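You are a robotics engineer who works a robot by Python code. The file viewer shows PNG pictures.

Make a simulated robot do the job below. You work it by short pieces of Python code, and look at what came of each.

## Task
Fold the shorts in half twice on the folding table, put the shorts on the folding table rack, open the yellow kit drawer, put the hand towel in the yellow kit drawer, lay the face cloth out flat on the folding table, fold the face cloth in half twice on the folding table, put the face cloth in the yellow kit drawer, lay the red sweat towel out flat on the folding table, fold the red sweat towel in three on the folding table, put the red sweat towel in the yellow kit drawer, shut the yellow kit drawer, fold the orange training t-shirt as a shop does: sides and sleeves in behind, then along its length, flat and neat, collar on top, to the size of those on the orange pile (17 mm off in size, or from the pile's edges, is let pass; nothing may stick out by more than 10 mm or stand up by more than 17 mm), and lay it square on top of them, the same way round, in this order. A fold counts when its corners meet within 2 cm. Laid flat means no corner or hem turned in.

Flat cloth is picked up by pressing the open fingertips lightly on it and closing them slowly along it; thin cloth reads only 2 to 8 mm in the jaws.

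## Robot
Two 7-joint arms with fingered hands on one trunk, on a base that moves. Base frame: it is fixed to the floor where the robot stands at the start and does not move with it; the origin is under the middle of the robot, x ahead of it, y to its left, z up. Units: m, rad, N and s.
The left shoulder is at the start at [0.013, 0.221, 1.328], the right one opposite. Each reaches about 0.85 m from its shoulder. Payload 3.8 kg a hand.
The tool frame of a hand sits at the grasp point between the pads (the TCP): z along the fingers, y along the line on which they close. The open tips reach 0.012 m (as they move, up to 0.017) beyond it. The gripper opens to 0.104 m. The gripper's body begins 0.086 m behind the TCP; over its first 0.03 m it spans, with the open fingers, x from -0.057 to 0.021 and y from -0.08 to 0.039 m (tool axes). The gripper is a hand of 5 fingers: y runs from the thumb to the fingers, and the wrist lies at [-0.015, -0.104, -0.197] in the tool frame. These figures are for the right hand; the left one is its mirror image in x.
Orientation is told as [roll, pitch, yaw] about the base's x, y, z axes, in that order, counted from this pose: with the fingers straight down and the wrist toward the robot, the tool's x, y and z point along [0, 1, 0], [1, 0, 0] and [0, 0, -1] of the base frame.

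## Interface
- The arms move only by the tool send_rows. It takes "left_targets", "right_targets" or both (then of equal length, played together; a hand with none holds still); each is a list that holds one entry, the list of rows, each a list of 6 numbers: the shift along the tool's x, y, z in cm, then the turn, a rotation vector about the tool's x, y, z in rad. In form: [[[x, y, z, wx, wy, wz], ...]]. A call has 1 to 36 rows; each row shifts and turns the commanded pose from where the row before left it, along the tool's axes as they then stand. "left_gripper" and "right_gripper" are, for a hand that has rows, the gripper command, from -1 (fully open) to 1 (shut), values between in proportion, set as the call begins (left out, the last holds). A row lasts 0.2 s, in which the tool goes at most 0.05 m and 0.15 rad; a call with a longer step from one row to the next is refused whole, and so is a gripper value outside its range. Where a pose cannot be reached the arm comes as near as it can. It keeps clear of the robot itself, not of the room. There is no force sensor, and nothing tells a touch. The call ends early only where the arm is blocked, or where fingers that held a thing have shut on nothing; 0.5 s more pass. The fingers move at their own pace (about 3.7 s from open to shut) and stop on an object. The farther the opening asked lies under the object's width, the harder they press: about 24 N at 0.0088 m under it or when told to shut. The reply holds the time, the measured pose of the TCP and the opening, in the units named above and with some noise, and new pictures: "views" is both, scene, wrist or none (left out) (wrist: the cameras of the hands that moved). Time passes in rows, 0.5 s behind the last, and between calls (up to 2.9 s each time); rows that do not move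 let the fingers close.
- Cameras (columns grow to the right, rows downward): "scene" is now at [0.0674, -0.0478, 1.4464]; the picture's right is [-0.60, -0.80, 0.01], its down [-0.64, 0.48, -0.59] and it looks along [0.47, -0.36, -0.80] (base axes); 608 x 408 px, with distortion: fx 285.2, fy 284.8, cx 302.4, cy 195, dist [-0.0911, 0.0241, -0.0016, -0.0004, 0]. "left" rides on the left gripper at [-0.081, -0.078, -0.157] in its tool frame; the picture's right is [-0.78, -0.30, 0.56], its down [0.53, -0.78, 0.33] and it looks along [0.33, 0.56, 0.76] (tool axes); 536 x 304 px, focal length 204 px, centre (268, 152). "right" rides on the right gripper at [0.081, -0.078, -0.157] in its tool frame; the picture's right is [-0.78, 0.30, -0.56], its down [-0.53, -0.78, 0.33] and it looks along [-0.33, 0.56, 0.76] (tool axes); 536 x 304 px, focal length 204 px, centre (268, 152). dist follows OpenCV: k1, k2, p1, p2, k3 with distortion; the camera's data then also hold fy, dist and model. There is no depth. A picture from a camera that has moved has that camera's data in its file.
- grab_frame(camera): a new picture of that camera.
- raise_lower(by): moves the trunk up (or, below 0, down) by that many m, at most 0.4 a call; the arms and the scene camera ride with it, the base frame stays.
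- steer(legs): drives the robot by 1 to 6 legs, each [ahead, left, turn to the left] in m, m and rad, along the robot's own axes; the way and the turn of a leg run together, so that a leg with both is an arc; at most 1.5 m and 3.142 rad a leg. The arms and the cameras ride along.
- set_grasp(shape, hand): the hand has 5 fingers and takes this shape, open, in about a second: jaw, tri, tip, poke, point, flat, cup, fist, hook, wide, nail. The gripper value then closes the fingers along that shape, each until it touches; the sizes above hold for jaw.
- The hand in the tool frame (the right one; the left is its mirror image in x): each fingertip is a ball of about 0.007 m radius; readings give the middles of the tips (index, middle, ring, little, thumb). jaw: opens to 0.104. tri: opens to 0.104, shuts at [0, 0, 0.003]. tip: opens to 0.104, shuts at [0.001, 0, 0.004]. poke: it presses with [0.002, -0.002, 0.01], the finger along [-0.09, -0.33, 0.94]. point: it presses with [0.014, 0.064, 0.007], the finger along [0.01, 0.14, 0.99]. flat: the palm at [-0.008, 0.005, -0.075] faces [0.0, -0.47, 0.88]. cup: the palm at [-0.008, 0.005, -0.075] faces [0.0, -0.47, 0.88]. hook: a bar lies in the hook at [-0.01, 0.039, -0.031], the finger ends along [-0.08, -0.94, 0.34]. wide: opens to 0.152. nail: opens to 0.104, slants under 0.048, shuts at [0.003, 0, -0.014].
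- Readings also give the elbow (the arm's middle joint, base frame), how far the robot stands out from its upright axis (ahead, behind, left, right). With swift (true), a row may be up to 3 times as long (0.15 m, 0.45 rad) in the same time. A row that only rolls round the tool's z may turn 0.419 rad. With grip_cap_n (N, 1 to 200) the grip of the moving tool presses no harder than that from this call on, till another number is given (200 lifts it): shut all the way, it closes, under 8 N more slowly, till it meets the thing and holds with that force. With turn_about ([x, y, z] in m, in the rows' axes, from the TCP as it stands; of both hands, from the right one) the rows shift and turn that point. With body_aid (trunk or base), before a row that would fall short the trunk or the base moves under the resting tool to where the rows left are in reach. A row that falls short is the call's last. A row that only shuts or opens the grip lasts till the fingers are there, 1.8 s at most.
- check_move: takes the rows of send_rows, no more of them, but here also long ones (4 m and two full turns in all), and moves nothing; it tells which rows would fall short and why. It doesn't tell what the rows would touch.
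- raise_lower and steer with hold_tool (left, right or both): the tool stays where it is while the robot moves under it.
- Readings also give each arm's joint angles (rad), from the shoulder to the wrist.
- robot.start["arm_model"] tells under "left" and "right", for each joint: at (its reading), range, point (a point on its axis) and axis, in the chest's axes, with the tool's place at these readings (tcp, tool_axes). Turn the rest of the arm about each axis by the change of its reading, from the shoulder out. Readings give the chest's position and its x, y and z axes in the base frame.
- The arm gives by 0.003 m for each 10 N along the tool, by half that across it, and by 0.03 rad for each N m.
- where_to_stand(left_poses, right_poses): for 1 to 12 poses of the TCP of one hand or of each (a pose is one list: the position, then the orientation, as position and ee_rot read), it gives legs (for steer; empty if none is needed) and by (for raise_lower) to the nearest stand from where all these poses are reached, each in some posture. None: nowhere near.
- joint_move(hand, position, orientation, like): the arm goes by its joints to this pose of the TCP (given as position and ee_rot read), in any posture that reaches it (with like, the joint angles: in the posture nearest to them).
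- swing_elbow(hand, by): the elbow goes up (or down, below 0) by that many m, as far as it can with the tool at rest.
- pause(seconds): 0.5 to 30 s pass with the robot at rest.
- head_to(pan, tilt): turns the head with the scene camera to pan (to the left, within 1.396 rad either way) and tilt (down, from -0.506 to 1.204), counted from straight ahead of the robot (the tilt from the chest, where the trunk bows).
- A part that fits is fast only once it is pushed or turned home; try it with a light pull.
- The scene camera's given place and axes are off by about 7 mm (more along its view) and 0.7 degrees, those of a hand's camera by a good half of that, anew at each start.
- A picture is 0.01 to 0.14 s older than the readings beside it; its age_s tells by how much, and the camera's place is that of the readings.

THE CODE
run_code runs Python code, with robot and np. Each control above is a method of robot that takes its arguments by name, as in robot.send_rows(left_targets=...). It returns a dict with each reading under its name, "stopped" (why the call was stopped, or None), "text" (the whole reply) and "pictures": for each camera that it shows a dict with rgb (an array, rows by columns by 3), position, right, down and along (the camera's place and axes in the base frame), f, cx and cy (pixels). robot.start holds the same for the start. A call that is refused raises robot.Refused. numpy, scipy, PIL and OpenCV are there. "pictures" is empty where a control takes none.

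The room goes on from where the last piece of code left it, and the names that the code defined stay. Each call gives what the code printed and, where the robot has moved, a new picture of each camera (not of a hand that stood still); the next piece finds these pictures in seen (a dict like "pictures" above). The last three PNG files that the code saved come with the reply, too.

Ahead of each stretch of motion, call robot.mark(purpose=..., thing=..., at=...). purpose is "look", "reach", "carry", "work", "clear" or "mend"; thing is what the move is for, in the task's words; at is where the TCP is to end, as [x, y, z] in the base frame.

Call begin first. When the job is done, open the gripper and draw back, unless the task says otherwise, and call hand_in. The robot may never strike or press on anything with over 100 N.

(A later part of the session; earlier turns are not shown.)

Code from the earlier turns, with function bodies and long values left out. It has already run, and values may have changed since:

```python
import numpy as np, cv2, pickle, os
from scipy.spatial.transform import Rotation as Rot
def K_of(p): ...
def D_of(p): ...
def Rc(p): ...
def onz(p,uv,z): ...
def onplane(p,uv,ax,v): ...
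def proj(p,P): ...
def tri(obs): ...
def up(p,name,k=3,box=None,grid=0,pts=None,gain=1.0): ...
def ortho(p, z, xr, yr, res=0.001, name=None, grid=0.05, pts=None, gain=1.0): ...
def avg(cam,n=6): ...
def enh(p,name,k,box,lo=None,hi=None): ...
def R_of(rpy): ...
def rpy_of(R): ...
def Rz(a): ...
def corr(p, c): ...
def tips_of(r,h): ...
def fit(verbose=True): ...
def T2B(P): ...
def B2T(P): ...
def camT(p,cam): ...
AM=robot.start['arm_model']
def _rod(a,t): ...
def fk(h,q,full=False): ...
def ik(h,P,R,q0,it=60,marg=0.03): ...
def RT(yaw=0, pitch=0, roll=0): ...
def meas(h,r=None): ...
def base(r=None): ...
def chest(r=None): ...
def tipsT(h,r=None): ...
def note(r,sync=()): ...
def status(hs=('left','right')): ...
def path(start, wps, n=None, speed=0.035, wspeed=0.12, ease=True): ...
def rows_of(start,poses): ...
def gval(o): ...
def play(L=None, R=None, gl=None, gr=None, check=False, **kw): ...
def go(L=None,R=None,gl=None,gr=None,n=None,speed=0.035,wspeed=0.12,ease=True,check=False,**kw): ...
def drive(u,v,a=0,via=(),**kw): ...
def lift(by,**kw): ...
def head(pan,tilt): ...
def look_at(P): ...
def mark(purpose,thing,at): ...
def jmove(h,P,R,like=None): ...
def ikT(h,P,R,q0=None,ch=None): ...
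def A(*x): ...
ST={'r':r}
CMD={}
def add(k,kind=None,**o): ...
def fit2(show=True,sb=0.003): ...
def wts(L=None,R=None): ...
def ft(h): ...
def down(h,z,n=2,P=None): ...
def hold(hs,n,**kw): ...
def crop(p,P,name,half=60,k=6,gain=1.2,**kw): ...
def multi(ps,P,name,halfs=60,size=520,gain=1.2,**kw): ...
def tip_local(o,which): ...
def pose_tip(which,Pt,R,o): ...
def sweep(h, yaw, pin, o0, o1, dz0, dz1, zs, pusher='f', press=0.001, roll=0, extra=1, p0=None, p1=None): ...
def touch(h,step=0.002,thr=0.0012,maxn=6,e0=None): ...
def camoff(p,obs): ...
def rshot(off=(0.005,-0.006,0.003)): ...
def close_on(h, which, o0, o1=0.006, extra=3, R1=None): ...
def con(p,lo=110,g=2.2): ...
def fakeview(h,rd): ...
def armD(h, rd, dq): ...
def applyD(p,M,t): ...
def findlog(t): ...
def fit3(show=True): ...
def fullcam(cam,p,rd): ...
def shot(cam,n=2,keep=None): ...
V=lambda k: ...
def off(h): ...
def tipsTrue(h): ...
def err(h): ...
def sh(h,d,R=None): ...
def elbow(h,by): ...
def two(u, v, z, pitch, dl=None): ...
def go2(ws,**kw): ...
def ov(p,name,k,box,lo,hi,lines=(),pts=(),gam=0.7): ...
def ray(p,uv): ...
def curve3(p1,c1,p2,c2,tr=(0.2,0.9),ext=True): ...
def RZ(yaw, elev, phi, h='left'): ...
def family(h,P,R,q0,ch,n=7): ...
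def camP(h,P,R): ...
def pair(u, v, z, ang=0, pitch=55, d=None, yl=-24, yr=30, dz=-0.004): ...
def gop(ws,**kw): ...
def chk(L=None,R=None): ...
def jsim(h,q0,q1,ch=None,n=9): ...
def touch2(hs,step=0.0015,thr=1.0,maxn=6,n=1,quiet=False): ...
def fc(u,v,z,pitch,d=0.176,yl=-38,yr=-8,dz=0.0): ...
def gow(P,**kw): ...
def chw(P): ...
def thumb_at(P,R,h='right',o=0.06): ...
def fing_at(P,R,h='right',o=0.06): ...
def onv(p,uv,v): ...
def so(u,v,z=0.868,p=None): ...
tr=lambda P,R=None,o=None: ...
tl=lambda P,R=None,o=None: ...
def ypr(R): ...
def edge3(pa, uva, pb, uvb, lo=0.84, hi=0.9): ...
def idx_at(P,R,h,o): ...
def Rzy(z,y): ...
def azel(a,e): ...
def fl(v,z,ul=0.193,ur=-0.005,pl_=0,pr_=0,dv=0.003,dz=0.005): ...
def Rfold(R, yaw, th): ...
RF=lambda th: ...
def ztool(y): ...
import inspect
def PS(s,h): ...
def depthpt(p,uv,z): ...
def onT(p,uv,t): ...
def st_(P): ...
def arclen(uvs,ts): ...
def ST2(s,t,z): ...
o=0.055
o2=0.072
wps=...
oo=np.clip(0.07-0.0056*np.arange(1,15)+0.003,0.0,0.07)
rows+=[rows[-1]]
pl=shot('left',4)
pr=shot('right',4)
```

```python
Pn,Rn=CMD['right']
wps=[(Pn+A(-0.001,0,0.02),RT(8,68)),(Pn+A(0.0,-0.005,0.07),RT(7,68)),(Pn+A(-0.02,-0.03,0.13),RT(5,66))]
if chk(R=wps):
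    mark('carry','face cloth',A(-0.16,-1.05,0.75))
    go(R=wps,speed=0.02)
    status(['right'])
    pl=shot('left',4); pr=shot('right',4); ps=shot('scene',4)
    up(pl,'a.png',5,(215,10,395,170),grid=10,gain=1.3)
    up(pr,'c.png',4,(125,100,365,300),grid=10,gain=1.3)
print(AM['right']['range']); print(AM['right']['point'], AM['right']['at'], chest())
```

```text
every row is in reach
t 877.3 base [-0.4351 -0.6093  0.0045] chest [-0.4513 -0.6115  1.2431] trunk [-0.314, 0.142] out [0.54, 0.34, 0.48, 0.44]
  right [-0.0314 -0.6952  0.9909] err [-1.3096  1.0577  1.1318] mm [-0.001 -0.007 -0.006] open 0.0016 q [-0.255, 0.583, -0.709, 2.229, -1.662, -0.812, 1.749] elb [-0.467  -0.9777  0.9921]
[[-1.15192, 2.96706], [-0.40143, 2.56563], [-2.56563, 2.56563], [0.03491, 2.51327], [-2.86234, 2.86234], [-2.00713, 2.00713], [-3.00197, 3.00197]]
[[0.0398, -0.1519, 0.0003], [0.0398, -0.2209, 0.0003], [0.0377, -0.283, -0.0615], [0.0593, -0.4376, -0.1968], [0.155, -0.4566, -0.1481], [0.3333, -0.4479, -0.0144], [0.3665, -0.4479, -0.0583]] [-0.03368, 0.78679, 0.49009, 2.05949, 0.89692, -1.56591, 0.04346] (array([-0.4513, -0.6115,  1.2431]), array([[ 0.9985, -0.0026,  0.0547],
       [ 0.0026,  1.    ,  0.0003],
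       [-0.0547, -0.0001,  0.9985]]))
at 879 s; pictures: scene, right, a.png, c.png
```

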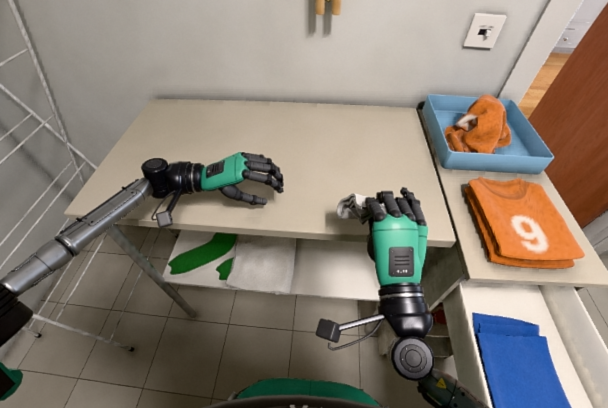

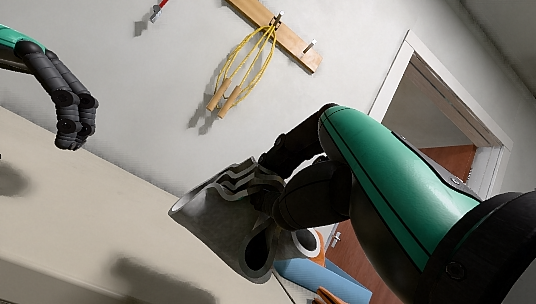

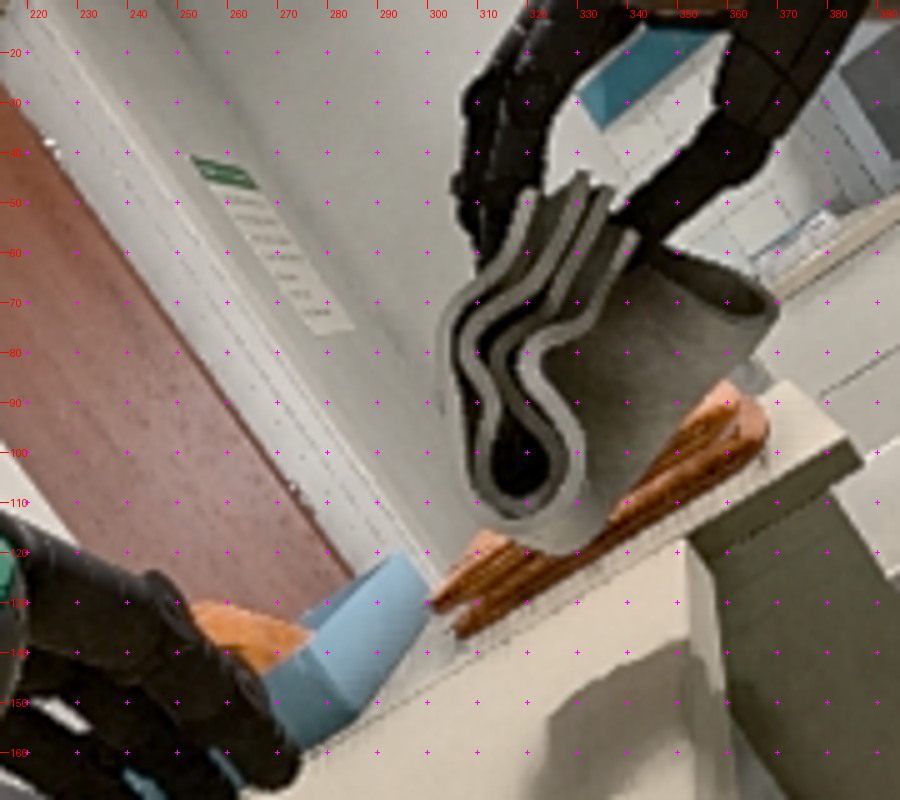

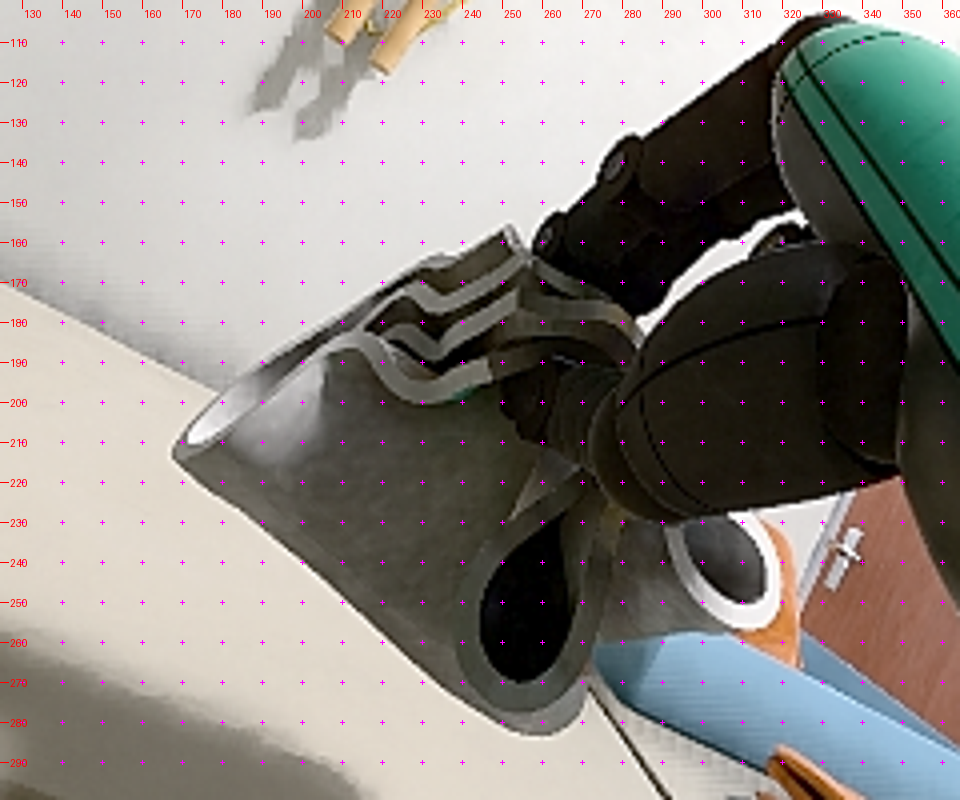

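```python
Pn=meas('right')[0]
for name,uv in (('low tube',[(pr,(250,273)),(pl,(368,71))]),('fold hem',[(pr,(169,212)),(pl,(318,112))]),('fold tube',[(pr,(262,280)),(pl,(328,118))])):
    P,e=tri(uv); print(name,P-Pn,e)
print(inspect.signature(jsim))
def arm_pts(h,q,ch=None):
    c,Rc_=ch or chest(); P,Rt,axs,pt=fk(h,q,True); return pt@Rc_.T+c
q=np.array(ST['r']['right_joint angles']); pts_=arm_pts('right',q); Rn=meas('right')[1]
print((pts_-Pn)@Rn)
wps=[(A(-0.11,-0.90,1.01),RT(5,60)),(A(-0.155,-1.05,0.96),RT(5,56)),(A(-0.155,-1.07,0.86),RT(6,54)),(A(-0.125,-1.075,0.80),RT(6,52)),(A(-0.15,-1.045,0.762),RT(7,46)),(A(-0.172,-1.022,0.742),RT(8,38))]
print(chk(R=wps))
for P_,R_ in path(CMD['right'],wps,speed=0.02):
    q,e=ikT('right',P_,R_,q); a=arm_pts('right',q)
    print(np.round(P_,3),np.round(q,2),'elb',np.round(a[3],3),'j6',np.round(a[5],3),round(e,4))
```

```text
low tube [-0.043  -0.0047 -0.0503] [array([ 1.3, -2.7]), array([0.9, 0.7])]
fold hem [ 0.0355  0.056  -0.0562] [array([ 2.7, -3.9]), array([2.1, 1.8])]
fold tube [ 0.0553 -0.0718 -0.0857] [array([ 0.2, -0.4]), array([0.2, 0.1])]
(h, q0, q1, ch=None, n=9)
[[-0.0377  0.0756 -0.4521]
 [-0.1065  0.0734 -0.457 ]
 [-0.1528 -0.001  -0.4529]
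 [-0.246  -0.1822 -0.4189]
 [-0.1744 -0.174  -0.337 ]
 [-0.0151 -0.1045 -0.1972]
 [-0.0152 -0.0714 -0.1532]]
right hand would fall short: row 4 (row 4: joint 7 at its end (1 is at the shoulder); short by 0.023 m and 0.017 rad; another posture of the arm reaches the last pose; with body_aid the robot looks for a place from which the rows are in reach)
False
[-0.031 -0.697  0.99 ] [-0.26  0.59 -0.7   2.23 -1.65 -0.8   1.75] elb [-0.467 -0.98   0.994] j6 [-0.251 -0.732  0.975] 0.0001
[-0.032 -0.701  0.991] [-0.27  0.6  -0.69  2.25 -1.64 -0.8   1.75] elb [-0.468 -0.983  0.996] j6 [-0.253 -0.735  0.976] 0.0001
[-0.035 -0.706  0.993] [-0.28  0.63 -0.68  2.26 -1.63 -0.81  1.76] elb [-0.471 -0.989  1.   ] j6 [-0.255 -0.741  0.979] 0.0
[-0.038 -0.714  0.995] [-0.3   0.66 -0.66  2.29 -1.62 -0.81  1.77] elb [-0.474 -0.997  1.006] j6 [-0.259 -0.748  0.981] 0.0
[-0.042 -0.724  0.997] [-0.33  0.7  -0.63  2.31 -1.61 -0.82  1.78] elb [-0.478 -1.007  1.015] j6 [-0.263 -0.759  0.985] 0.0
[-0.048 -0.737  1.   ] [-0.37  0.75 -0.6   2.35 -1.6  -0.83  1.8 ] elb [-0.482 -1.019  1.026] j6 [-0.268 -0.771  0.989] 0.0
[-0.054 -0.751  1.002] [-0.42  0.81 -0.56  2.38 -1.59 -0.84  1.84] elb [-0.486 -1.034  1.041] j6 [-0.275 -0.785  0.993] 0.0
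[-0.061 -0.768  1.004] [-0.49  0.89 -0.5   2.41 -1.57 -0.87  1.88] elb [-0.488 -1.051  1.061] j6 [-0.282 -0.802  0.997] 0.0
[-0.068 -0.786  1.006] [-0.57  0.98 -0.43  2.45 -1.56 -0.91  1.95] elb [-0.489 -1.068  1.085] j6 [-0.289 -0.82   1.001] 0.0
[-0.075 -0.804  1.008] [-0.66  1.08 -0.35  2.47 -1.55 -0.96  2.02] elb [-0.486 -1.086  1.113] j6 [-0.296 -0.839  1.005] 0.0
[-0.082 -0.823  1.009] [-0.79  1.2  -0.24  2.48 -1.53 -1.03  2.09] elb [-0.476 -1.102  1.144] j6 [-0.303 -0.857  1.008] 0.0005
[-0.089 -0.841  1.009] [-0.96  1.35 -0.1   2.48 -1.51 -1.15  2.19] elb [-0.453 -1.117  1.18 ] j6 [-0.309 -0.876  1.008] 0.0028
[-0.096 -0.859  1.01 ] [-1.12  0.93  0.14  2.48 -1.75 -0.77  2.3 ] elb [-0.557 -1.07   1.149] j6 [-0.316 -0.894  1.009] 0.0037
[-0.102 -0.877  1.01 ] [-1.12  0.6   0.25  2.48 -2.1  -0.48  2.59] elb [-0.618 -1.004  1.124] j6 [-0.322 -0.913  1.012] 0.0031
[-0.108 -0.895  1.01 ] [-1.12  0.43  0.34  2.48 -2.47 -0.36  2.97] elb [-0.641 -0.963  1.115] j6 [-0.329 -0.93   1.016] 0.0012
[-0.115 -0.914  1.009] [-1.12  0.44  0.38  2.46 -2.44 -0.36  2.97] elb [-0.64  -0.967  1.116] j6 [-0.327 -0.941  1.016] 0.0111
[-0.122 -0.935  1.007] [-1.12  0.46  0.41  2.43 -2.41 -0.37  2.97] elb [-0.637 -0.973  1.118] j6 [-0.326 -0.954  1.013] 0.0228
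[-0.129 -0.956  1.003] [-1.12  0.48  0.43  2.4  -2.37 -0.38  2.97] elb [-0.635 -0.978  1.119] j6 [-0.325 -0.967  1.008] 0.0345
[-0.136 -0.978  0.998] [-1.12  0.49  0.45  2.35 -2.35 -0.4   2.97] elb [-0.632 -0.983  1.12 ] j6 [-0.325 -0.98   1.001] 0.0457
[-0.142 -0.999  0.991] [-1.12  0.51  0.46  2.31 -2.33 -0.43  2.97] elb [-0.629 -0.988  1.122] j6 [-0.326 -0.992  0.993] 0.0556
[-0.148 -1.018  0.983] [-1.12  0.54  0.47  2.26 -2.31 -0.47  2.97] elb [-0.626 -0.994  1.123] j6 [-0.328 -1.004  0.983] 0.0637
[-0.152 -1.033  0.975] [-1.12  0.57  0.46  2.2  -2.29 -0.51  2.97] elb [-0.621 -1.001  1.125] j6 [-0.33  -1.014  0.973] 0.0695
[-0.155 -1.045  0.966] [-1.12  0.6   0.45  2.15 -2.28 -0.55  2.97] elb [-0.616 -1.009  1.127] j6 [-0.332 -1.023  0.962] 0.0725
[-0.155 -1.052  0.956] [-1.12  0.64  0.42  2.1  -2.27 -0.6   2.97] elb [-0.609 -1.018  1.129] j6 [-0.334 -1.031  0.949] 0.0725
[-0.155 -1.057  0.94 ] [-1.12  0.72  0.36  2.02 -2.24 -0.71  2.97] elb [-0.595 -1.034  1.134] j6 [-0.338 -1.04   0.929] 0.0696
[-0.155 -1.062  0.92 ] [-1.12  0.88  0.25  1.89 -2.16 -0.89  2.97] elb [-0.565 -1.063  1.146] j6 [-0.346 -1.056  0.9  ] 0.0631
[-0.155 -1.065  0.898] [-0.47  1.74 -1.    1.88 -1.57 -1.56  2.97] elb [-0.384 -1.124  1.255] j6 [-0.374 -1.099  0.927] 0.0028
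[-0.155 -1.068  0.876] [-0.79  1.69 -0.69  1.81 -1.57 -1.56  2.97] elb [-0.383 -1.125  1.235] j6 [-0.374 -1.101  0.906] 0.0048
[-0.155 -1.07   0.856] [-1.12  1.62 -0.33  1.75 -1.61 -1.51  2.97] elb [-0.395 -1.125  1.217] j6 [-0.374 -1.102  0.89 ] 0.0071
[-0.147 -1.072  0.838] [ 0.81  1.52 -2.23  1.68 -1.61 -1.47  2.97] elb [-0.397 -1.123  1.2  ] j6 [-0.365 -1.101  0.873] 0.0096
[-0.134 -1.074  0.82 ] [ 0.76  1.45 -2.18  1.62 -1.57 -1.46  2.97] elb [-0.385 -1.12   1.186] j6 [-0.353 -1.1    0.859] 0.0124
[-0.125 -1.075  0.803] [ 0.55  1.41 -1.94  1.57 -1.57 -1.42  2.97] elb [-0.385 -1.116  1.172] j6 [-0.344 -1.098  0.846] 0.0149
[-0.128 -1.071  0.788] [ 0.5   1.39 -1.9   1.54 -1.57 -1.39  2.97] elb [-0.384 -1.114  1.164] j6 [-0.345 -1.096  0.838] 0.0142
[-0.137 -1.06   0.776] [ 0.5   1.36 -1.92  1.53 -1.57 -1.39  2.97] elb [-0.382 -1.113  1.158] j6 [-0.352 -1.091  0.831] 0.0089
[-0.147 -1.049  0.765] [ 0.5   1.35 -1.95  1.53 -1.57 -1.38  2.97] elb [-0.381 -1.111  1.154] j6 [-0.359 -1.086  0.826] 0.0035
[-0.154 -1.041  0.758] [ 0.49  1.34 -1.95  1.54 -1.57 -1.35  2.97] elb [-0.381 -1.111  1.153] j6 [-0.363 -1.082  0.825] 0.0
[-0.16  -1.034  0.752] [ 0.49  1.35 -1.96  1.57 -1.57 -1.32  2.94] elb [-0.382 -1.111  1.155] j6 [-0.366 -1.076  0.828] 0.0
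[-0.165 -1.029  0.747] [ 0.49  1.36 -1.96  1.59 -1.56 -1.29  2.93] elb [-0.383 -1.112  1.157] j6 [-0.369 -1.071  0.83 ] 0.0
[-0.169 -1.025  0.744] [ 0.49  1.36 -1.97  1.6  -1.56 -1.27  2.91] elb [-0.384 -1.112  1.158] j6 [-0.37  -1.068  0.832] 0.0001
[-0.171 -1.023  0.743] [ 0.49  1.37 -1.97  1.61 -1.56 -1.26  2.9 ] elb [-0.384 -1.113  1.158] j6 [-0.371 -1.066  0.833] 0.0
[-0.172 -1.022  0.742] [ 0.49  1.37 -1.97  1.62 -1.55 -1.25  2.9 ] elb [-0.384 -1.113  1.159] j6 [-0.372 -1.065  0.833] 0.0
at 879 s; pictures: scene
```

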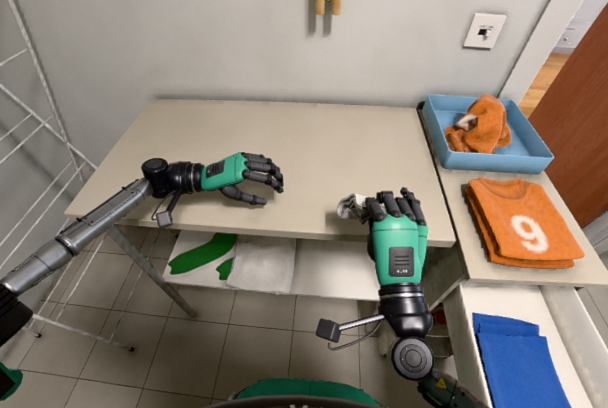

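```python
qn=np.array(ST['r']['right_joint angles'])
Pa,Ra=A(-0.15,-1.06,1.0),RT(5,54)
for q0 in ([0.0,0.7,-0.6,2.0,1.4,1.0,-0.6],[0.2,1.0,-1.0,2.0,1.5,1.3,-0.5],[-0.3,0.9,-0.6,2.2,1.3,1.2,-0.7]):
    q,e=ikT('right',Pa,Ra,q0); print(np.round(q,2),round(e,4),arm_pts('right',q)[3])
qa,e=ikT('right',Pa,Ra,[0.2,1.0,-1.0,2.0,1.5,1.3,-0.5])
jsim('right',qn,qa)
q=qa
wps=[(A(-0.155,-1.07,0.86),RT(6,54)),(A(-0.135,-1.075,0.80),RT(6,52)),(A(-0.15,-1.045,0.762),RT(7,48)),(A(-0.165,-1.022,0.742),RT(8,42))]
for P_,R_ in path((Pa,Ra),wps,speed=0.03):
    q,e=ikT('right',P_,R_,q); a=arm_pts('right',q)
    print(np.round(P_,3),np.round(q,2),'elb',np.round(a[3],3),'j6',np.round(a[5],3),round(e,4))
```

```text
[-0.62  2.22 -1.02  2.19  1.79  1.82 -0.07] 0.0 [-0.3017 -1.0806  1.3535]
[-0.21  2.11 -1.26  2.19  1.64  1.59 -0.1 ] 0.0 [-0.369  -1.0972  1.3607]
[-0.7   2.25 -0.98  2.19  1.83  1.87 -0.05] 0.0 [-0.2859 -1.0749  1.3495]
0.0 tcp [-0.031 -0.695  0.991] cam [-0.212 -0.629  0.982] wr [-0.252 -0.728  0.974] low 0.936
0.12 tcp [-0.087 -0.652  0.886] cam [-0.274 -0.653  0.936] wr [-0.272 -0.758  0.952] low 0.842
0.25 tcp [-0.179 -0.64   0.822] cam [-0.334 -0.7    0.92 ] wr [-0.291 -0.797  0.935] low 0.787
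0.38 tcp [-0.266 -0.656  0.81 ] cam [-0.377 -0.758  0.93 ] wr [-0.309 -0.841  0.926] low 0.766
0.5 tcp [-0.312 -0.687  0.836] cam [-0.396 -0.816  0.953] wr [-0.325 -0.892  0.925] low 0.78
0.62 tcp [-0.303 -0.732  0.875] cam [-0.398 -0.866  0.978] wr [-0.339 -0.945  0.935] low 0.81
0.75 tcp [-0.251 -0.804  0.908] cam [-0.386 -0.907  1.   ] wr [-0.351 -0.998  0.956] low 0.841
0.88 tcp [-0.187 -0.916  0.94 ] cam [-0.363 -0.945  1.015] wr [-0.361 -1.049  0.988] low 0.878
1.0 tcp [-0.15 -1.06  1.  ] cam [-0.329 -0.994  1.029] wr [-0.368 -1.094  1.032] low 0.951
[-0.151 -1.06   0.995] [-0.21  2.09 -1.26  2.18  1.64  1.59 -0.1 ] elb [-0.37  -1.1    1.355] j6 [-0.369 -1.095  1.026] 0.0001
[-0.152 -1.061  0.978] [-0.22  2.03 -1.25  2.13  1.62  1.58 -0.12] elb [-0.373 -1.107  1.339] j6 [-0.371 -1.096  1.01 ] 0.0
[-0.154 -1.063  0.952] [-0.24  1.93 -1.23  2.05  1.6   1.57 -0.14] elb [-0.379 -1.115  1.312] j6 [-0.372 -1.099  0.983] 0.0
[-0.154 -1.065  0.924] [-0.25  1.83 -1.21  1.97  1.57  1.54 -0.15] elb [-0.386 -1.122  1.284] j6 [-0.373 -1.101  0.956] 0.0
[-0.155 -1.067  0.897] [-0.26  1.73 -1.19  1.87  1.54  1.52 -0.15] elb [-0.394 -1.125  1.256] j6 [-0.373 -1.104  0.928] 0.0
[-0.155 -1.069  0.87 ] [-0.25  1.63 -1.17  1.77  1.5   1.49 -0.14] elb [-0.402 -1.126  1.229] j6 [-0.373 -1.107  0.901] 0.0
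[-0.151 -1.072  0.843] [-0.24  1.54 -1.15  1.67  1.47  1.44 -0.12] elb [-0.409 -1.123  1.203] j6 [-0.369 -1.11   0.876] 0.0
[-0.139 -1.074  0.816] [-0.21  1.44 -1.13  1.57  1.43  1.37 -0.09] elb [-0.415 -1.119  1.177] j6 [-0.356 -1.112  0.853] 0.0
[-0.136 -1.073  0.792] [-0.19  1.37 -1.12  1.49  1.4   1.32 -0.07] elb [-0.418 -1.113  1.157] j6 [-0.352 -1.112  0.834] 0.0
[-0.145 -1.055  0.771] [-0.19  1.33 -1.13  1.48  1.38  1.29 -0.11] elb [-0.421 -1.109  1.144] j6 [-0.359 -1.095  0.821] 0.0
[-0.155 -1.037  0.754] [-0.19  1.31 -1.14  1.51  1.39  1.24 -0.16] elb [-0.423 -1.108  1.14 ] j6 [-0.366 -1.079  0.817] 0.0
[-0.162 -1.026  0.745] [-0.2   1.31 -1.15  1.54  1.4   1.2  -0.19] elb [-0.424 -1.108  1.141] j6 [-0.369 -1.069  0.818] 0.0
[-0.165 -1.022  0.742] [-0.2   1.31 -1.15  1.55  1.41  1.18 -0.21] elb [-0.424 -1.108  1.141] j6 [-0.371 -1.066  0.819] 0.0001
at 879 s; pictures: none, as the robot has not moved
```

```python
def Rax(R,deg):  # roll about the hand's long axis (wrist->TCP); >0 raises the little-finger side of the right hand
    a=R@A(0,0.467,0.884); return Rot.from_rotvec(-np.radians(deg)*a).as_matrix()@R
print(Rax(RT(0,60),10)[:,0])
def chkp(wps,h='right',n=30):
    Q=path(CMD[h],wps,speed=0.04,wspeed=0.14,ease=False)
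    k=max(1,int(np.ceil(len(Q)/36))); Q=Q[::-1][::k][::-1]
    t=robot.check_move(**{h+'_targets':[rows_of(CMD[h],Q).tolist()]})['text']; print(len(Q),t); return 'every row' in t
tail=lambda r:[(A(-0.14,-1.075,0.80),Rax(RT(6,48),r)),(A(-0.152,-1.045,0.762),Rax(RT(7,46),r)),(A(-0.165,-1.022,0.742),Rax(RT(8,42),r*0.7))]
for r in (0,6,12):
    chkp([(A(-0.11,-0.90,1.01),Rax(RT(5,56),r/2)),(A(-0.155,-1.05,0.97),Rax(RT(5,50),r)),(A(-0.155,-1.07,0.87),Rax(RT(6,48),r))]+tail(r))
for p in (30,20,10):
    chkp([(A(-0.09,-0.85,1.02),RT(5,p+12)),(A(-0.15,-1.04,0.99),RT(5,p)),(A(-0.155,-1.07,0.88),RT(6,p+10))]+tail(0))
```

```text
[-0.0065  0.9848 -0.1735]
16 right hand would fall short: row 4, 5, 7, 8, 9 (row 4: joint 4 at its end (1 is at the shoulder); short by 0.02 m and 0.017 rad; another posture of the arm reaches the last pose; with body_aid the robot looks for a place from which the rows are in reach)
right fingertips at the last pose, as now bent (base frame): [[0.411, -0.943, 0.745], [0.416, -0.96, 0.745], [0.412, -0.979, 0.745], [0.433, -0.989, 0.776], [0.398, -0.955, 0.734]]
16 right hand would fall short: row 4, 5 (row 4: joint 4 at its end (1 is at the shoulder); short by 0.026 m and 0.017 rad; another posture of the arm reaches the last pose; with body_aid the robot looks for a place from which the rows are in reach)
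right fingertips at the last pose, as now bent (base frame): [[0.411, -0.943, 0.745], [0.416, -0.959, 0.746], [0.412, -0.978, 0.746], [0.434, -0.986, 0.778], [0.399, -0.955, 0.734]]
16 right hand would fall short: row 4, 5 (row 4: joint 4 at its end (1 is at the shoulder); short by 0.029 m and 0.035 rad; another posture of the arm reaches the last pose; with body_aid the robot looks for a place from which the rows are in reach)
right fingertips at the last pose, as now bent (base frame): [[0.411, -0.943, 0.744], [0.416, -0.958, 0.746], [0.413, -0.978, 0.748], [0.434, -0.982, 0.781], [0.399, -0.956, 0.734]]
17 right hand would fall short: row 2, 3, 4, 5, 6, 7 (row 2: joint 4 at its end (1 is at the shoulder); short by 0.006 m and 0.017 rad; another posture of the arm reaches the last pose; with body_aid the robot looks for a place from which the rows are in reach)
right fingertips at the last pose, as now bent (base frame): [[0.411, -0.943, 0.745], [0.416, -0.96, 0.745], [0.412, -0.979, 0.744], [0.434, -0.989, 0.775], [0.398, -0.955, 0.734]]
17 right hand would fall short: row 2, 3, 4, 5, 6, 7 (row 2: joint 4 at its end (1 is at the shoulder); short by 0.017 m and 0.052 rad; another posture of the arm reaches the last pose; with body_aid the robot looks for a place from which the rows are in reach)
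right fingertips at the last pose, as now bent (base frame): [[0.411, -0.943, 0.746], [0.416, -0.96, 0.746], [0.412, -0.979, 0.745], [0.434, -0.989, 0.776], [0.399, -0.955, 0.734]]
19 right hand would fall short: row 2, 3, 4, 5, 6, 7, 8 (row 2: joint 4 at its end (1 is at the shoulder); short by 0.008 m and 0.035 rad; another posture of the arm reaches the last pose; with body_aid the robot looks for a place from which the rows are in reach)
right fingertips at the last pose, as now bent (base frame): [[0.411, -0.943, 0.745], [0.416, -0.96, 0.745], [0.412, -0.979, 0.744], [0.433, -0.989, 0.775], [0.398, -0.955, 0.734]]
at 879 s; pictures: scene
```

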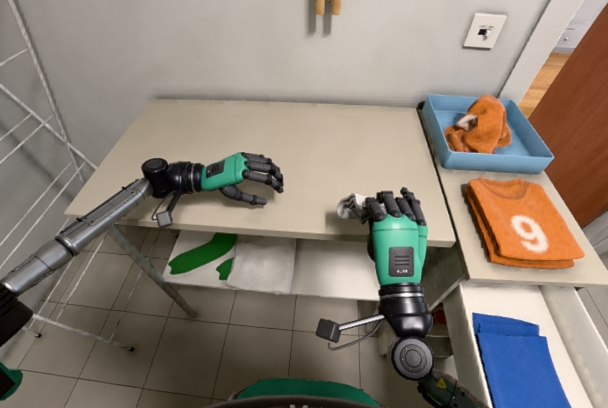

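```python
def chkp(wps,h='right',n=30):
    Q=path(CMD[h],wps,speed=0.04,wspeed=0.14,ease=False)
    k=max(1,int(np.ceil(len(Q)/36))); Q=Q[::-1][::k][::-1]
    t=robot.check_move(**{h+'_targets':[rows_of(CMD[h],Q).tolist()]})['text']; print(len(Q),t.split('\n')[0]); return 'every row' in t
for r in (0,6,12):
    W=[(A(-0.005,-0.83,1.012),Rax(RT(4,62),r/3)),(A(-0.06,-0.97,1.02),Rax(RT(3,56),r*.7)),(A(-0.15,-1.055,0.985),Rax(RT(5,50),r)),(A(-0.16,-1.072,0.87),Rax(RT(6,48),r))]+tail(r)
    chkp(W)
    q=qn
    for i,(P_,R_) in enumerate(path(CMD['right'],W,speed=0.02)):
        q,e=ikT('right',P_,R_,q); a=arm_pts('right',q)
        if i%4==3 and r==6: print(np.round(P_,3),np.round(q,2),'elb',np.round(a[3],3),'j6',np.round(a[5],3),round(e,4))
```

```text
18 every row is in reach
18 every row is in reach
[-0.023 -0.714  0.994] [-0.26  0.63 -0.65  2.25 -1.59 -0.78  1.75] elb [-0.465 -0.99   1.   ] j6 [-0.244 -0.748  0.98 ] 0.0
[-0.01  -0.766  1.004] [-0.32  0.78 -0.49  2.31 -1.45 -0.75  1.78] elb [-0.466 -1.027  1.028] j6 [-0.231 -0.798  0.997] 0.0
[-0.005 -0.841  1.013] [-0.51  1.03 -0.21  2.36 -1.33 -0.76  1.95] elb [-0.47  -1.079  1.094] j6 [-0.227 -0.871  1.016] 0.0
[-0.03  -0.917  1.018] [-1.09  1.1   0.39  2.39 -1.4  -0.69  2.24] elb [-0.511 -1.098  1.166] j6 [-0.251 -0.945  1.033] 0.0001
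[-0.07  -0.984  1.019] [-1.12  0.64  0.63  2.37 -2.17 -0.25  2.94] elb [-0.608 -1.021  1.133] j6 [-0.291 -1.011  1.047] 0.0
[-0.135 -1.042  0.999] [-1.12  0.51  0.64  2.34 -2.29 -0.18  2.97] elb [-0.629 -0.991  1.125] j6 [-0.314 -1.023  1.034] 0.0622
[-0.156 -1.064  0.95 ] [-1.12  0.59  0.52  2.15 -2.35 -0.37  2.97] elb [-0.618 -1.007  1.127] j6 [-0.328 -1.04   0.975] 0.0754
[-0.159 -1.072  0.863] [-1.12  1.87 -0.49  1.83 -1.43 -1.62  2.92] elb [-0.332 -1.115  1.246] j6 [-0.373 -1.11   0.919] 0.0
[-0.141 -1.072  0.79 ] [-0.66  1.35 -0.56  1.55 -1.85 -1.17  2.97] elb [-0.444 -1.114  1.165] j6 [-0.354 -1.11   0.848] 0.0002
[-0.157 -1.035  0.752] [-0.61  1.23 -0.61  1.54 -1.93 -1.08  2.92] elb [-0.461 -1.102  1.136] j6 [-0.366 -1.077  0.822] 0.0001
[-0.165 -1.022  0.742] [-0.61  1.21 -0.62  1.56 -1.92 -1.04  2.91] elb [-0.464 -1.1    1.134] j6 [-0.37  -1.066  0.82 ] 0.0
18 every row is in reach
at 879 s; pictures: scene
```

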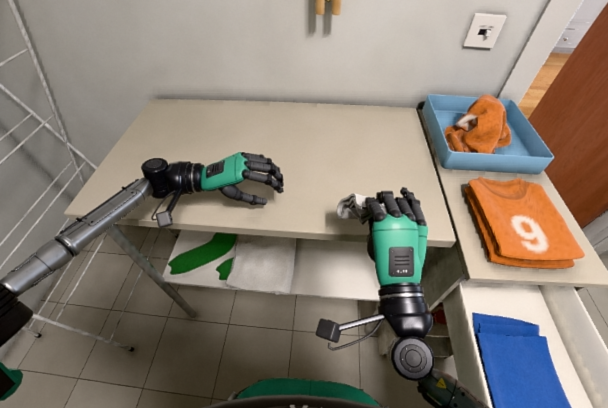

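```python
r=6
W=[(A(-0.005,-0.83,1.012),Rax(RT(4,62),r/3)),(A(-0.06,-0.97,1.022),Rax(RT(3,56),r*.7)),(A(-0.155,-1.055,0.99),Rax(RT(5,50),r)),(A(-0.168,-1.072,0.885),Rax(RT(6,48),r))]
mark('carry','face cloth',A(-0.165,-1.022,0.742))
if chkp(W):
    go(R=W,speed=0.03)
    look_at(A(-0.18,-1.03,0.76))
    status(['right'])
    pr=shot('right',4); ps=shot('scene',4)
    up(ps,'a.png',3,(150,70,470,330),grid=20)
    up(pr,'c.png',2)
    print(arm_pts('right',np.array(ST['r']['right_joint angles'])))
```

```text
14 every row is in reach
t 886.0 base [-0.4351 -0.6093  0.0045] chest [-0.4513 -0.6117  1.243 ] trunk [-0.314, 0.142] out [0.54, 0.34, 0.48, 0.54]
  right [-0.1695 -1.0705  0.8853] err [-1.48    1.4814  0.3   ] mm [ 0.002 -0.005 -0.002] open 0.001 q [-0.724, 0.065, 0.848, 1.906, -0.932, 0.885, 1.312] elb [-0.6012 -0.8743  1.021 ]
[[-0.4112 -0.7635  1.2411]
 [-0.411  -0.8325  1.2411]
 [-0.4724 -0.8385  1.1789]
 [-0.6006 -0.8742  1.0209]
 [-0.5408 -0.9551  0.9788]
 [-0.3826 -1.1075  0.9405]
 [-0.3281 -1.1009  0.936 ]]
at 886 s; pictures: scene, right, a.png, c.png
```

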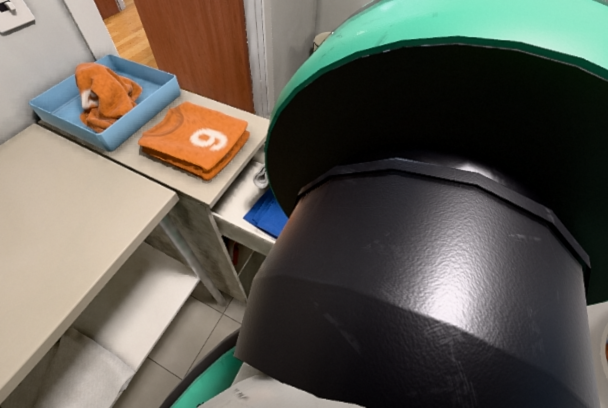

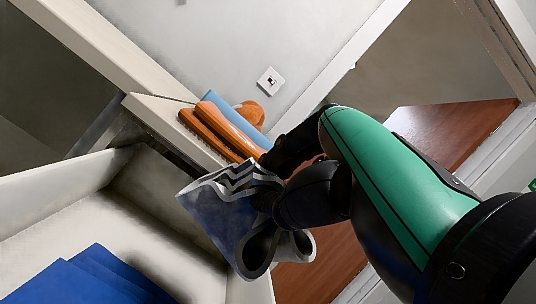

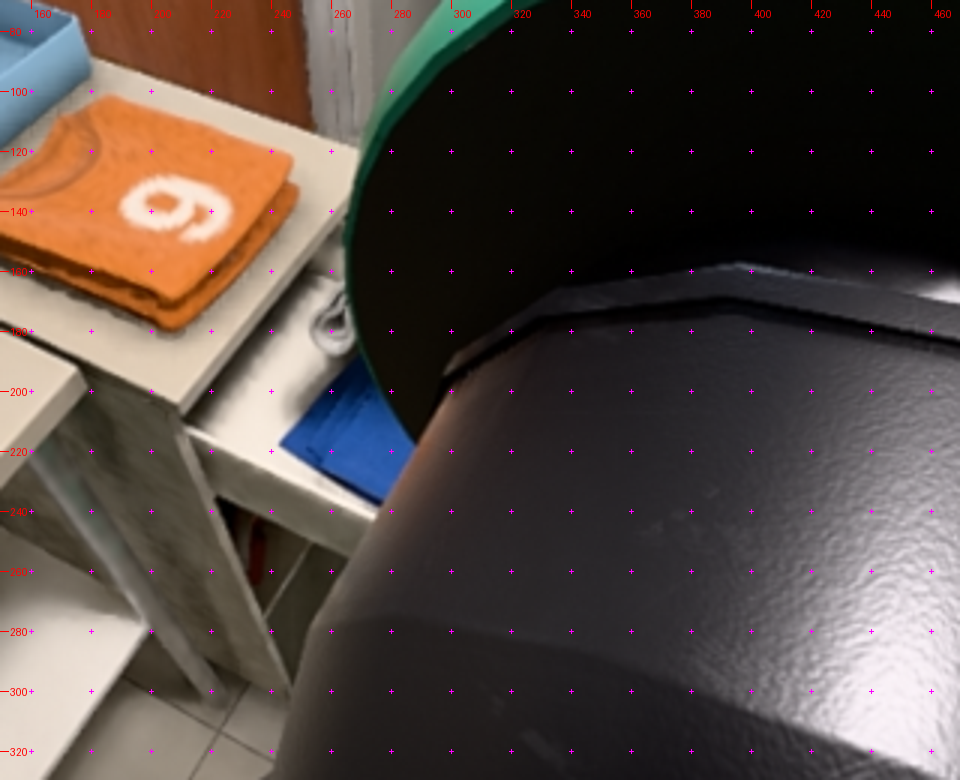

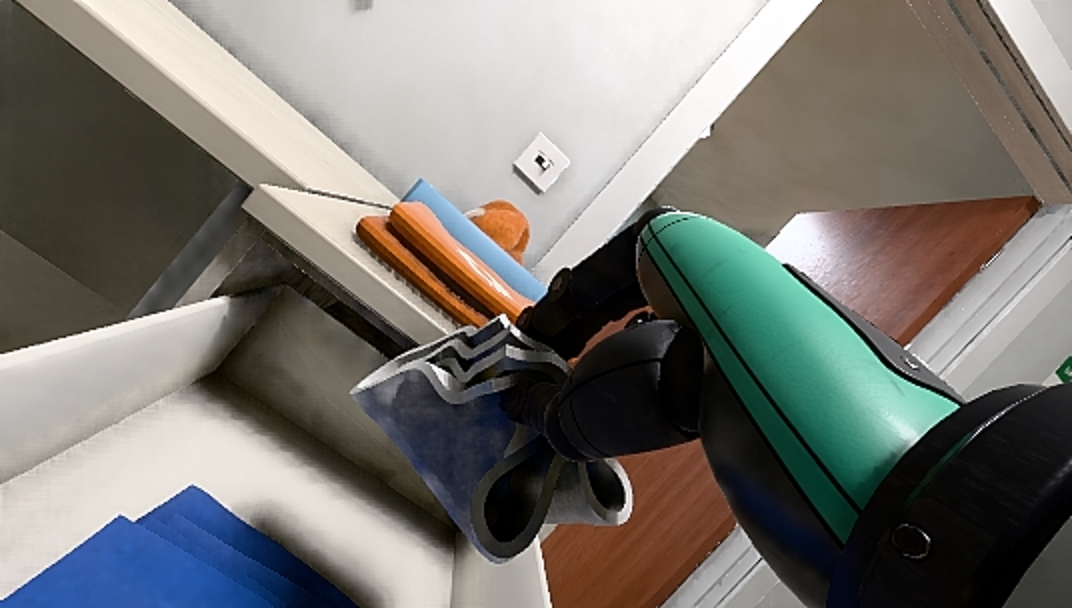

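```python
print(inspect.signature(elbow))
mark('carry','face cloth',A(-0.165,-1.022,0.742))
elbow('right',0.15)
status(['right'])
q=np.array(ST['r']['right_joint angles']); print(arm_pts('right',q))
def clr_panel(a):
    # distance of the forearm axis from the drawer front's top edge (u-z plane)
    p0=a[5][[0,2]]; p1=a[4][[0,2]]; o=[]
    for c in (A(-0.434,0.837),A(-0.451,0.837)):
        t=np.clip((c-p0)@(p1-p0)/((p1-p0)@(p1-p0)),0,1); o.append(np.linalg.norm(p0+t*(p1-p0)-c))
    return min(o)
W2=[(A(-0.14,-1.075,0.80),Rax(RT(6,48),6)),(A(-0.152,-1.045,0.762),Rax(RT(7,46),6)),(A(-0.165,-1.022,0.742),Rax(RT(8,42),4))]
for P_,R_ in path(CMD['right'],W2,speed=0.03):
    q,e=ikT('right',P_,R_,q); a=arm_pts('right',q)
    print(np.round(P_,3),np.round(q,2),'elb',np.round(a[3],3),'j6',np.round(a[5],3),round(e,4),round(clr_panel(a),3))
pr=shot('right',4); up(pr,'c.png',3,(0,100,340,304),grid=20)
```

```text
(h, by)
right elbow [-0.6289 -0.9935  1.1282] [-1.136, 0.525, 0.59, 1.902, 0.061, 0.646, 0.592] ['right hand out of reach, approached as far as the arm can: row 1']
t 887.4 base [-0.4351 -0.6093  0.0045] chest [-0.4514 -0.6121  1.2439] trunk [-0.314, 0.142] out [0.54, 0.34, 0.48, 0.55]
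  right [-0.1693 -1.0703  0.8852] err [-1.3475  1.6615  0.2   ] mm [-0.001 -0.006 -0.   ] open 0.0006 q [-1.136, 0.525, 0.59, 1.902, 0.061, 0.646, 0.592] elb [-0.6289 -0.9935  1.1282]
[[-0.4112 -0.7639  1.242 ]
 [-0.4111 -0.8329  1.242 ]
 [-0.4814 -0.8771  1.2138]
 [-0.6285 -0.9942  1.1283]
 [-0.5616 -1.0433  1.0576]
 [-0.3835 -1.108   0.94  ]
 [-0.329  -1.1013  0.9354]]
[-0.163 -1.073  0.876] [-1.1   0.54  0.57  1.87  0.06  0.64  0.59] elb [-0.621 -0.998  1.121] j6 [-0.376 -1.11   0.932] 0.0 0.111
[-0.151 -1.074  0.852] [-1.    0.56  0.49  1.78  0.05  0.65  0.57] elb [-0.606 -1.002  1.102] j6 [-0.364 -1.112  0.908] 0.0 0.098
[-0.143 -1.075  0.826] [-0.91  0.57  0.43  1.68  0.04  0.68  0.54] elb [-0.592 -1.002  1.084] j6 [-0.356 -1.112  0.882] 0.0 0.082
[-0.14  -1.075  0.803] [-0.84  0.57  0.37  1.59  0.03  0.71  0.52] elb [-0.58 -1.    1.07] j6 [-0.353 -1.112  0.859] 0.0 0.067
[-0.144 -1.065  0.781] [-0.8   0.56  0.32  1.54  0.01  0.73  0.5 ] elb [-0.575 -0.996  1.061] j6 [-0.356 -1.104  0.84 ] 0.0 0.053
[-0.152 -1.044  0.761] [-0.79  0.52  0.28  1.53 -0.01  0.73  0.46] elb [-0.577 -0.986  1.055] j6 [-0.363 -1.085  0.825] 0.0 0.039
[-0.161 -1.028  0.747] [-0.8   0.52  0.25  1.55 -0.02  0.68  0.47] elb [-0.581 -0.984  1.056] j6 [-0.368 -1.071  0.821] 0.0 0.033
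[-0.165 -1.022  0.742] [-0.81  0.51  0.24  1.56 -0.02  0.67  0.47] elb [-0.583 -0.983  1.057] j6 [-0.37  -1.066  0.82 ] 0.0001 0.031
at 888 s; pictures: scene, c.png
```

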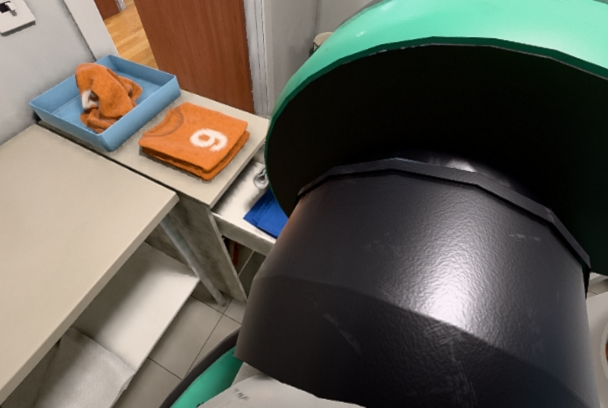

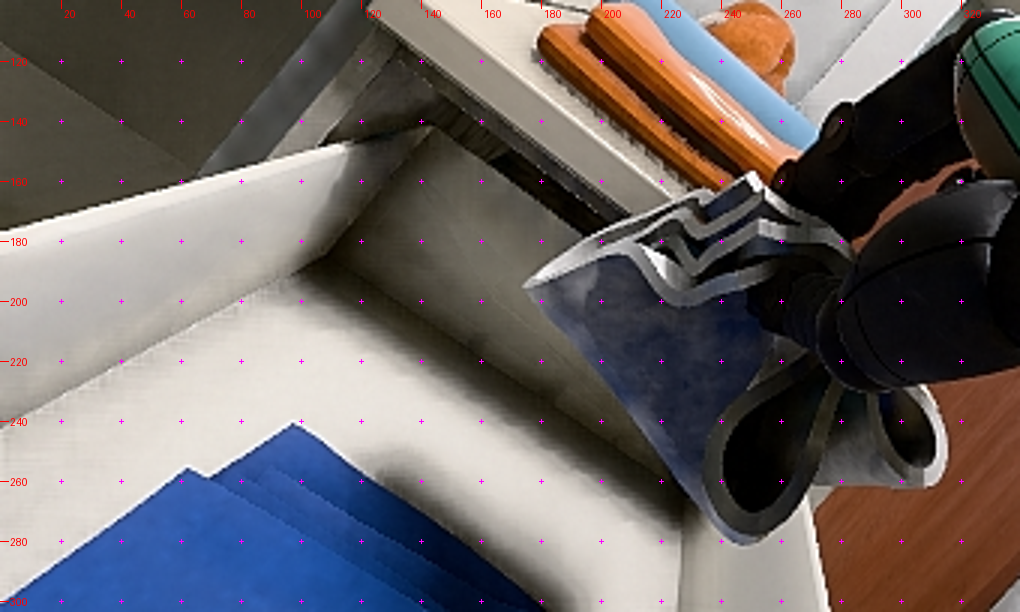

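```python
print(onz(pr,(97,241),0.704),onz(pr,(62,256),0.718),onz(pr,(108,186),0.70),onz(pr,(227,279),0.70))
W2=[(A(-0.150,-1.076,0.835),Rax(RT(6,48),6)),(A(-0.139,-1.075,0.80),Rax(RT(6,47),6)),(A(-0.143,-1.052,0.768),Rax(RT(7,44),6))]
if chkp(W2):
    go(R=W2,speed=0.014)
    status(['right'])
    a=arm_pts('right',np.array(ST['r']['right_joint angles'])); print(a[3:6],clr_panel(a))
    pr=shot('right',4); up(pr,'c.png',4,(110,90,370,304),grid=20,gain=1.2)
    ps=shot('scene',4); up(ps,'a.png',6,(190,130,310,250),grid=20)
```

```text
[-0.1047 -0.9854  0.704 ] [-0.1517 -0.9765  0.718 ] [-0.0061 -0.9331  0.7   ] [-0.0355 -1.1733  0.7   ]
4 every row is in reach
t 891.1 base [-0.4351 -0.6093  0.0045] chest [-0.4511 -0.6119  1.2425] trunk [-0.314, 0.142] out [0.54, 0.34, 0.48, 0.53]
  right [-0.1437 -1.0511  0.768 ] err [-0.713   0.8908  0.    ] mm [-0.002 -0.002 -0.004] open 0.0006 q [-0.794, 0.525, 0.319, 1.573, -0.075, 0.66, 0.538] elb [-0.5782 -0.9879  1.056 ]
[[-0.5781 -0.9876  1.0556]
 [-0.5188 -1.0306  0.9749]
 [-0.3521 -1.0905  0.8393]] 0.053480099006206636
at 891 s; pictures: scene, right, c.png, a.png
```

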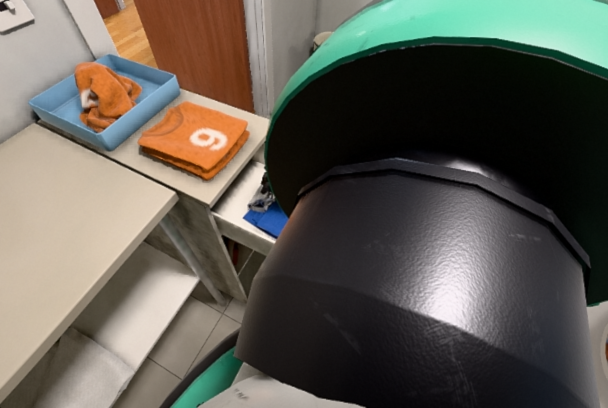

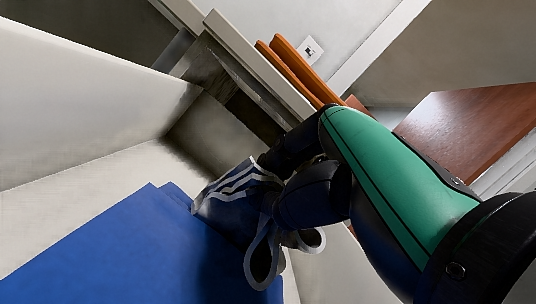

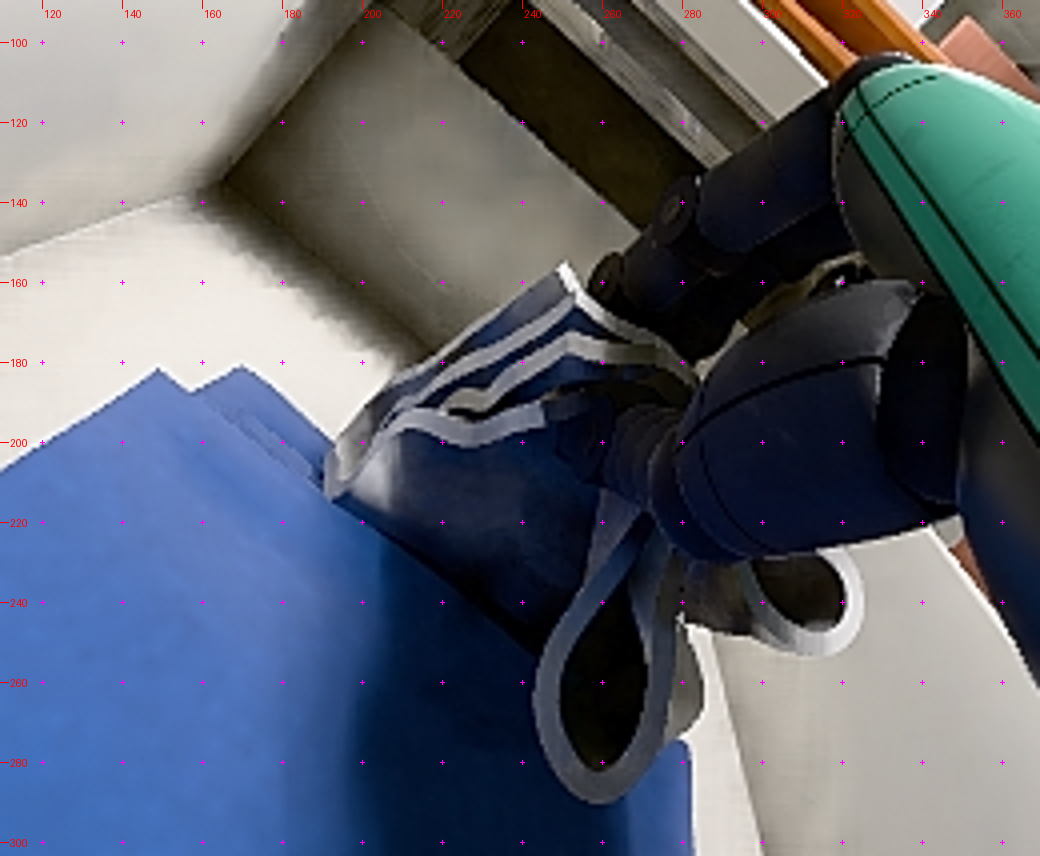

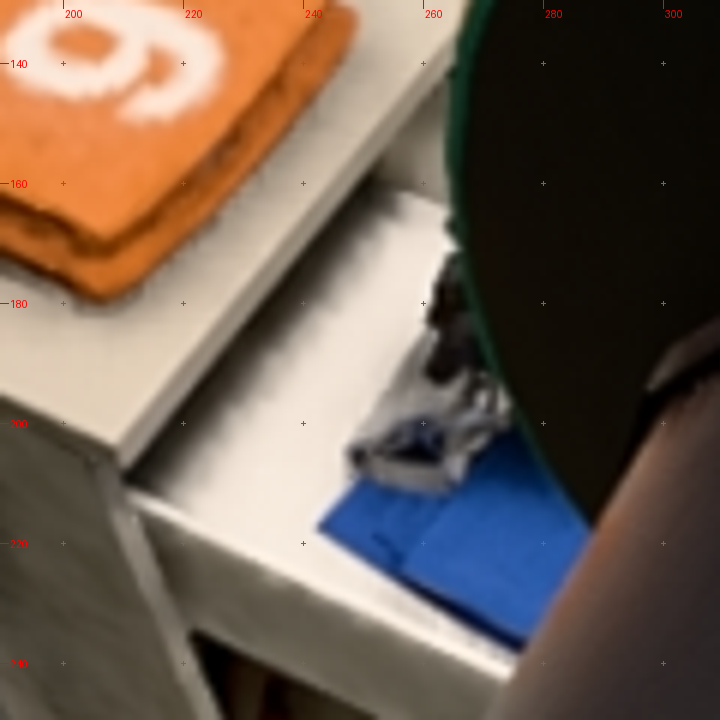

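```python
print(tri([(pr,(191,210)),(ps,(248,206))]))
print('fold hem on towel',onz(pr,(193,215),0.712),'low tube',[onz(pr,(260,289),z) for z in (0.72,0.725,0.73)],'fold tube corner',onz(pr,(282,270),0.705),'towel right corner',onz(pr,(281,276),0.718))
print(tri([(pr,(149,182)),(ps,(256,224.5))]),tri([(pr,(170,181)),(ps,(242,217.5))]))
```

```text
(array([-0.079 , -1.0271,  0.6745]), [array([3.4, 0.1]), array([-0.3,  1.3])])
fold hem on towel [-0.1472 -1.0197  0.712 ] low tube [array([-0.1849, -1.0889,  0.72  ]), array([-0.1913, -1.084 ,  0.725 ]), array([-0.1978, -1.0792,  0.73  ])] fold tube corner [-0.121  -1.1383  0.705 ] towel right corner [-0.1522 -1.1186  0.718 ]
(array([-0.1414, -0.9741,  0.7089]), [array([ 0.2, -0. ]), array([0. , 0.1])]) (array([-0.09  , -0.9834,  0.6917]), [array([-0.2, -0. ]), array([ 0. , -0.1])])
at 891 s; pictures: none, as the robot has not moved
```

```python
W3=[(A(-0.165,-1.030,0.754),Rax(RT(7,38),5)),(A(-0.192,-1.012,0.738),Rax(RT(7,31),3))]
q=np.array(ST['r']['right_joint angles'])
for P_,R_ in path(CMD['right'],W3,speed=0.02):
    q,e=ikT('right',P_,R_,q); a=arm_pts('right',q); print(np.round(P_,3),np.round(q,2),round(clr_panel(a),3))
if chkp(W3):
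    go(R=W3,speed=0.012)
    status(['right'])
    a=arm_pts('right',np.array(ST['r']['right_joint angles'])); print(a[3:6],clr_panel(a))
    pr=shot('right',4); up(pr,'c.png',4,(140,90,380,304),grid=20,gain=1.3)
    ps=shot('scene',4); up(ps,'a.png',8,(210,150,310,250),grid=20)
```

```text
[-0.148 -1.046  0.764] [-0.81  0.53  0.31  1.59 -0.08  0.63  0.54] 0.053
[-0.16  -1.035  0.757] [-0.86  0.52  0.3   1.64 -0.09  0.57  0.55] 0.052
[-0.172 -1.025  0.75 ] [-0.9   0.52  0.29  1.69 -0.09  0.51  0.56] 0.051
[-0.185 -1.016  0.742] [-0.94  0.52  0.28  1.73 -0.09  0.45  0.57] 0.05
[-0.192 -1.012  0.738] [-0.96  0.53  0.28  1.75 -0.09  0.42  0.57] 0.049
2 every row is in reach
t 893.1 base [-0.4351 -0.6093  0.0045] chest [-0.4512 -0.6118  1.2425] trunk [-0.314, 0.142] out [0.54, 0.34, 0.48, 0.49]
  right [-0.1929 -1.0104  0.7383] err [-0.9141  1.6297  0.3   ] mm [ 0.002 -0.003 -0.002] open 0.0004 q [-0.96, 0.522, 0.278, 1.751, -0.089, 0.426, 0.569] elb [-0.6073 -0.9862  1.085 ]
[[-0.6072 -0.9858  1.085 ]
 [-0.547  -1.0166  0.9995]
 [-0.3807 -1.0484  0.8543]] 0.048138530209784584
at 893 s; pictures: scene, right, c.png, a.png
```

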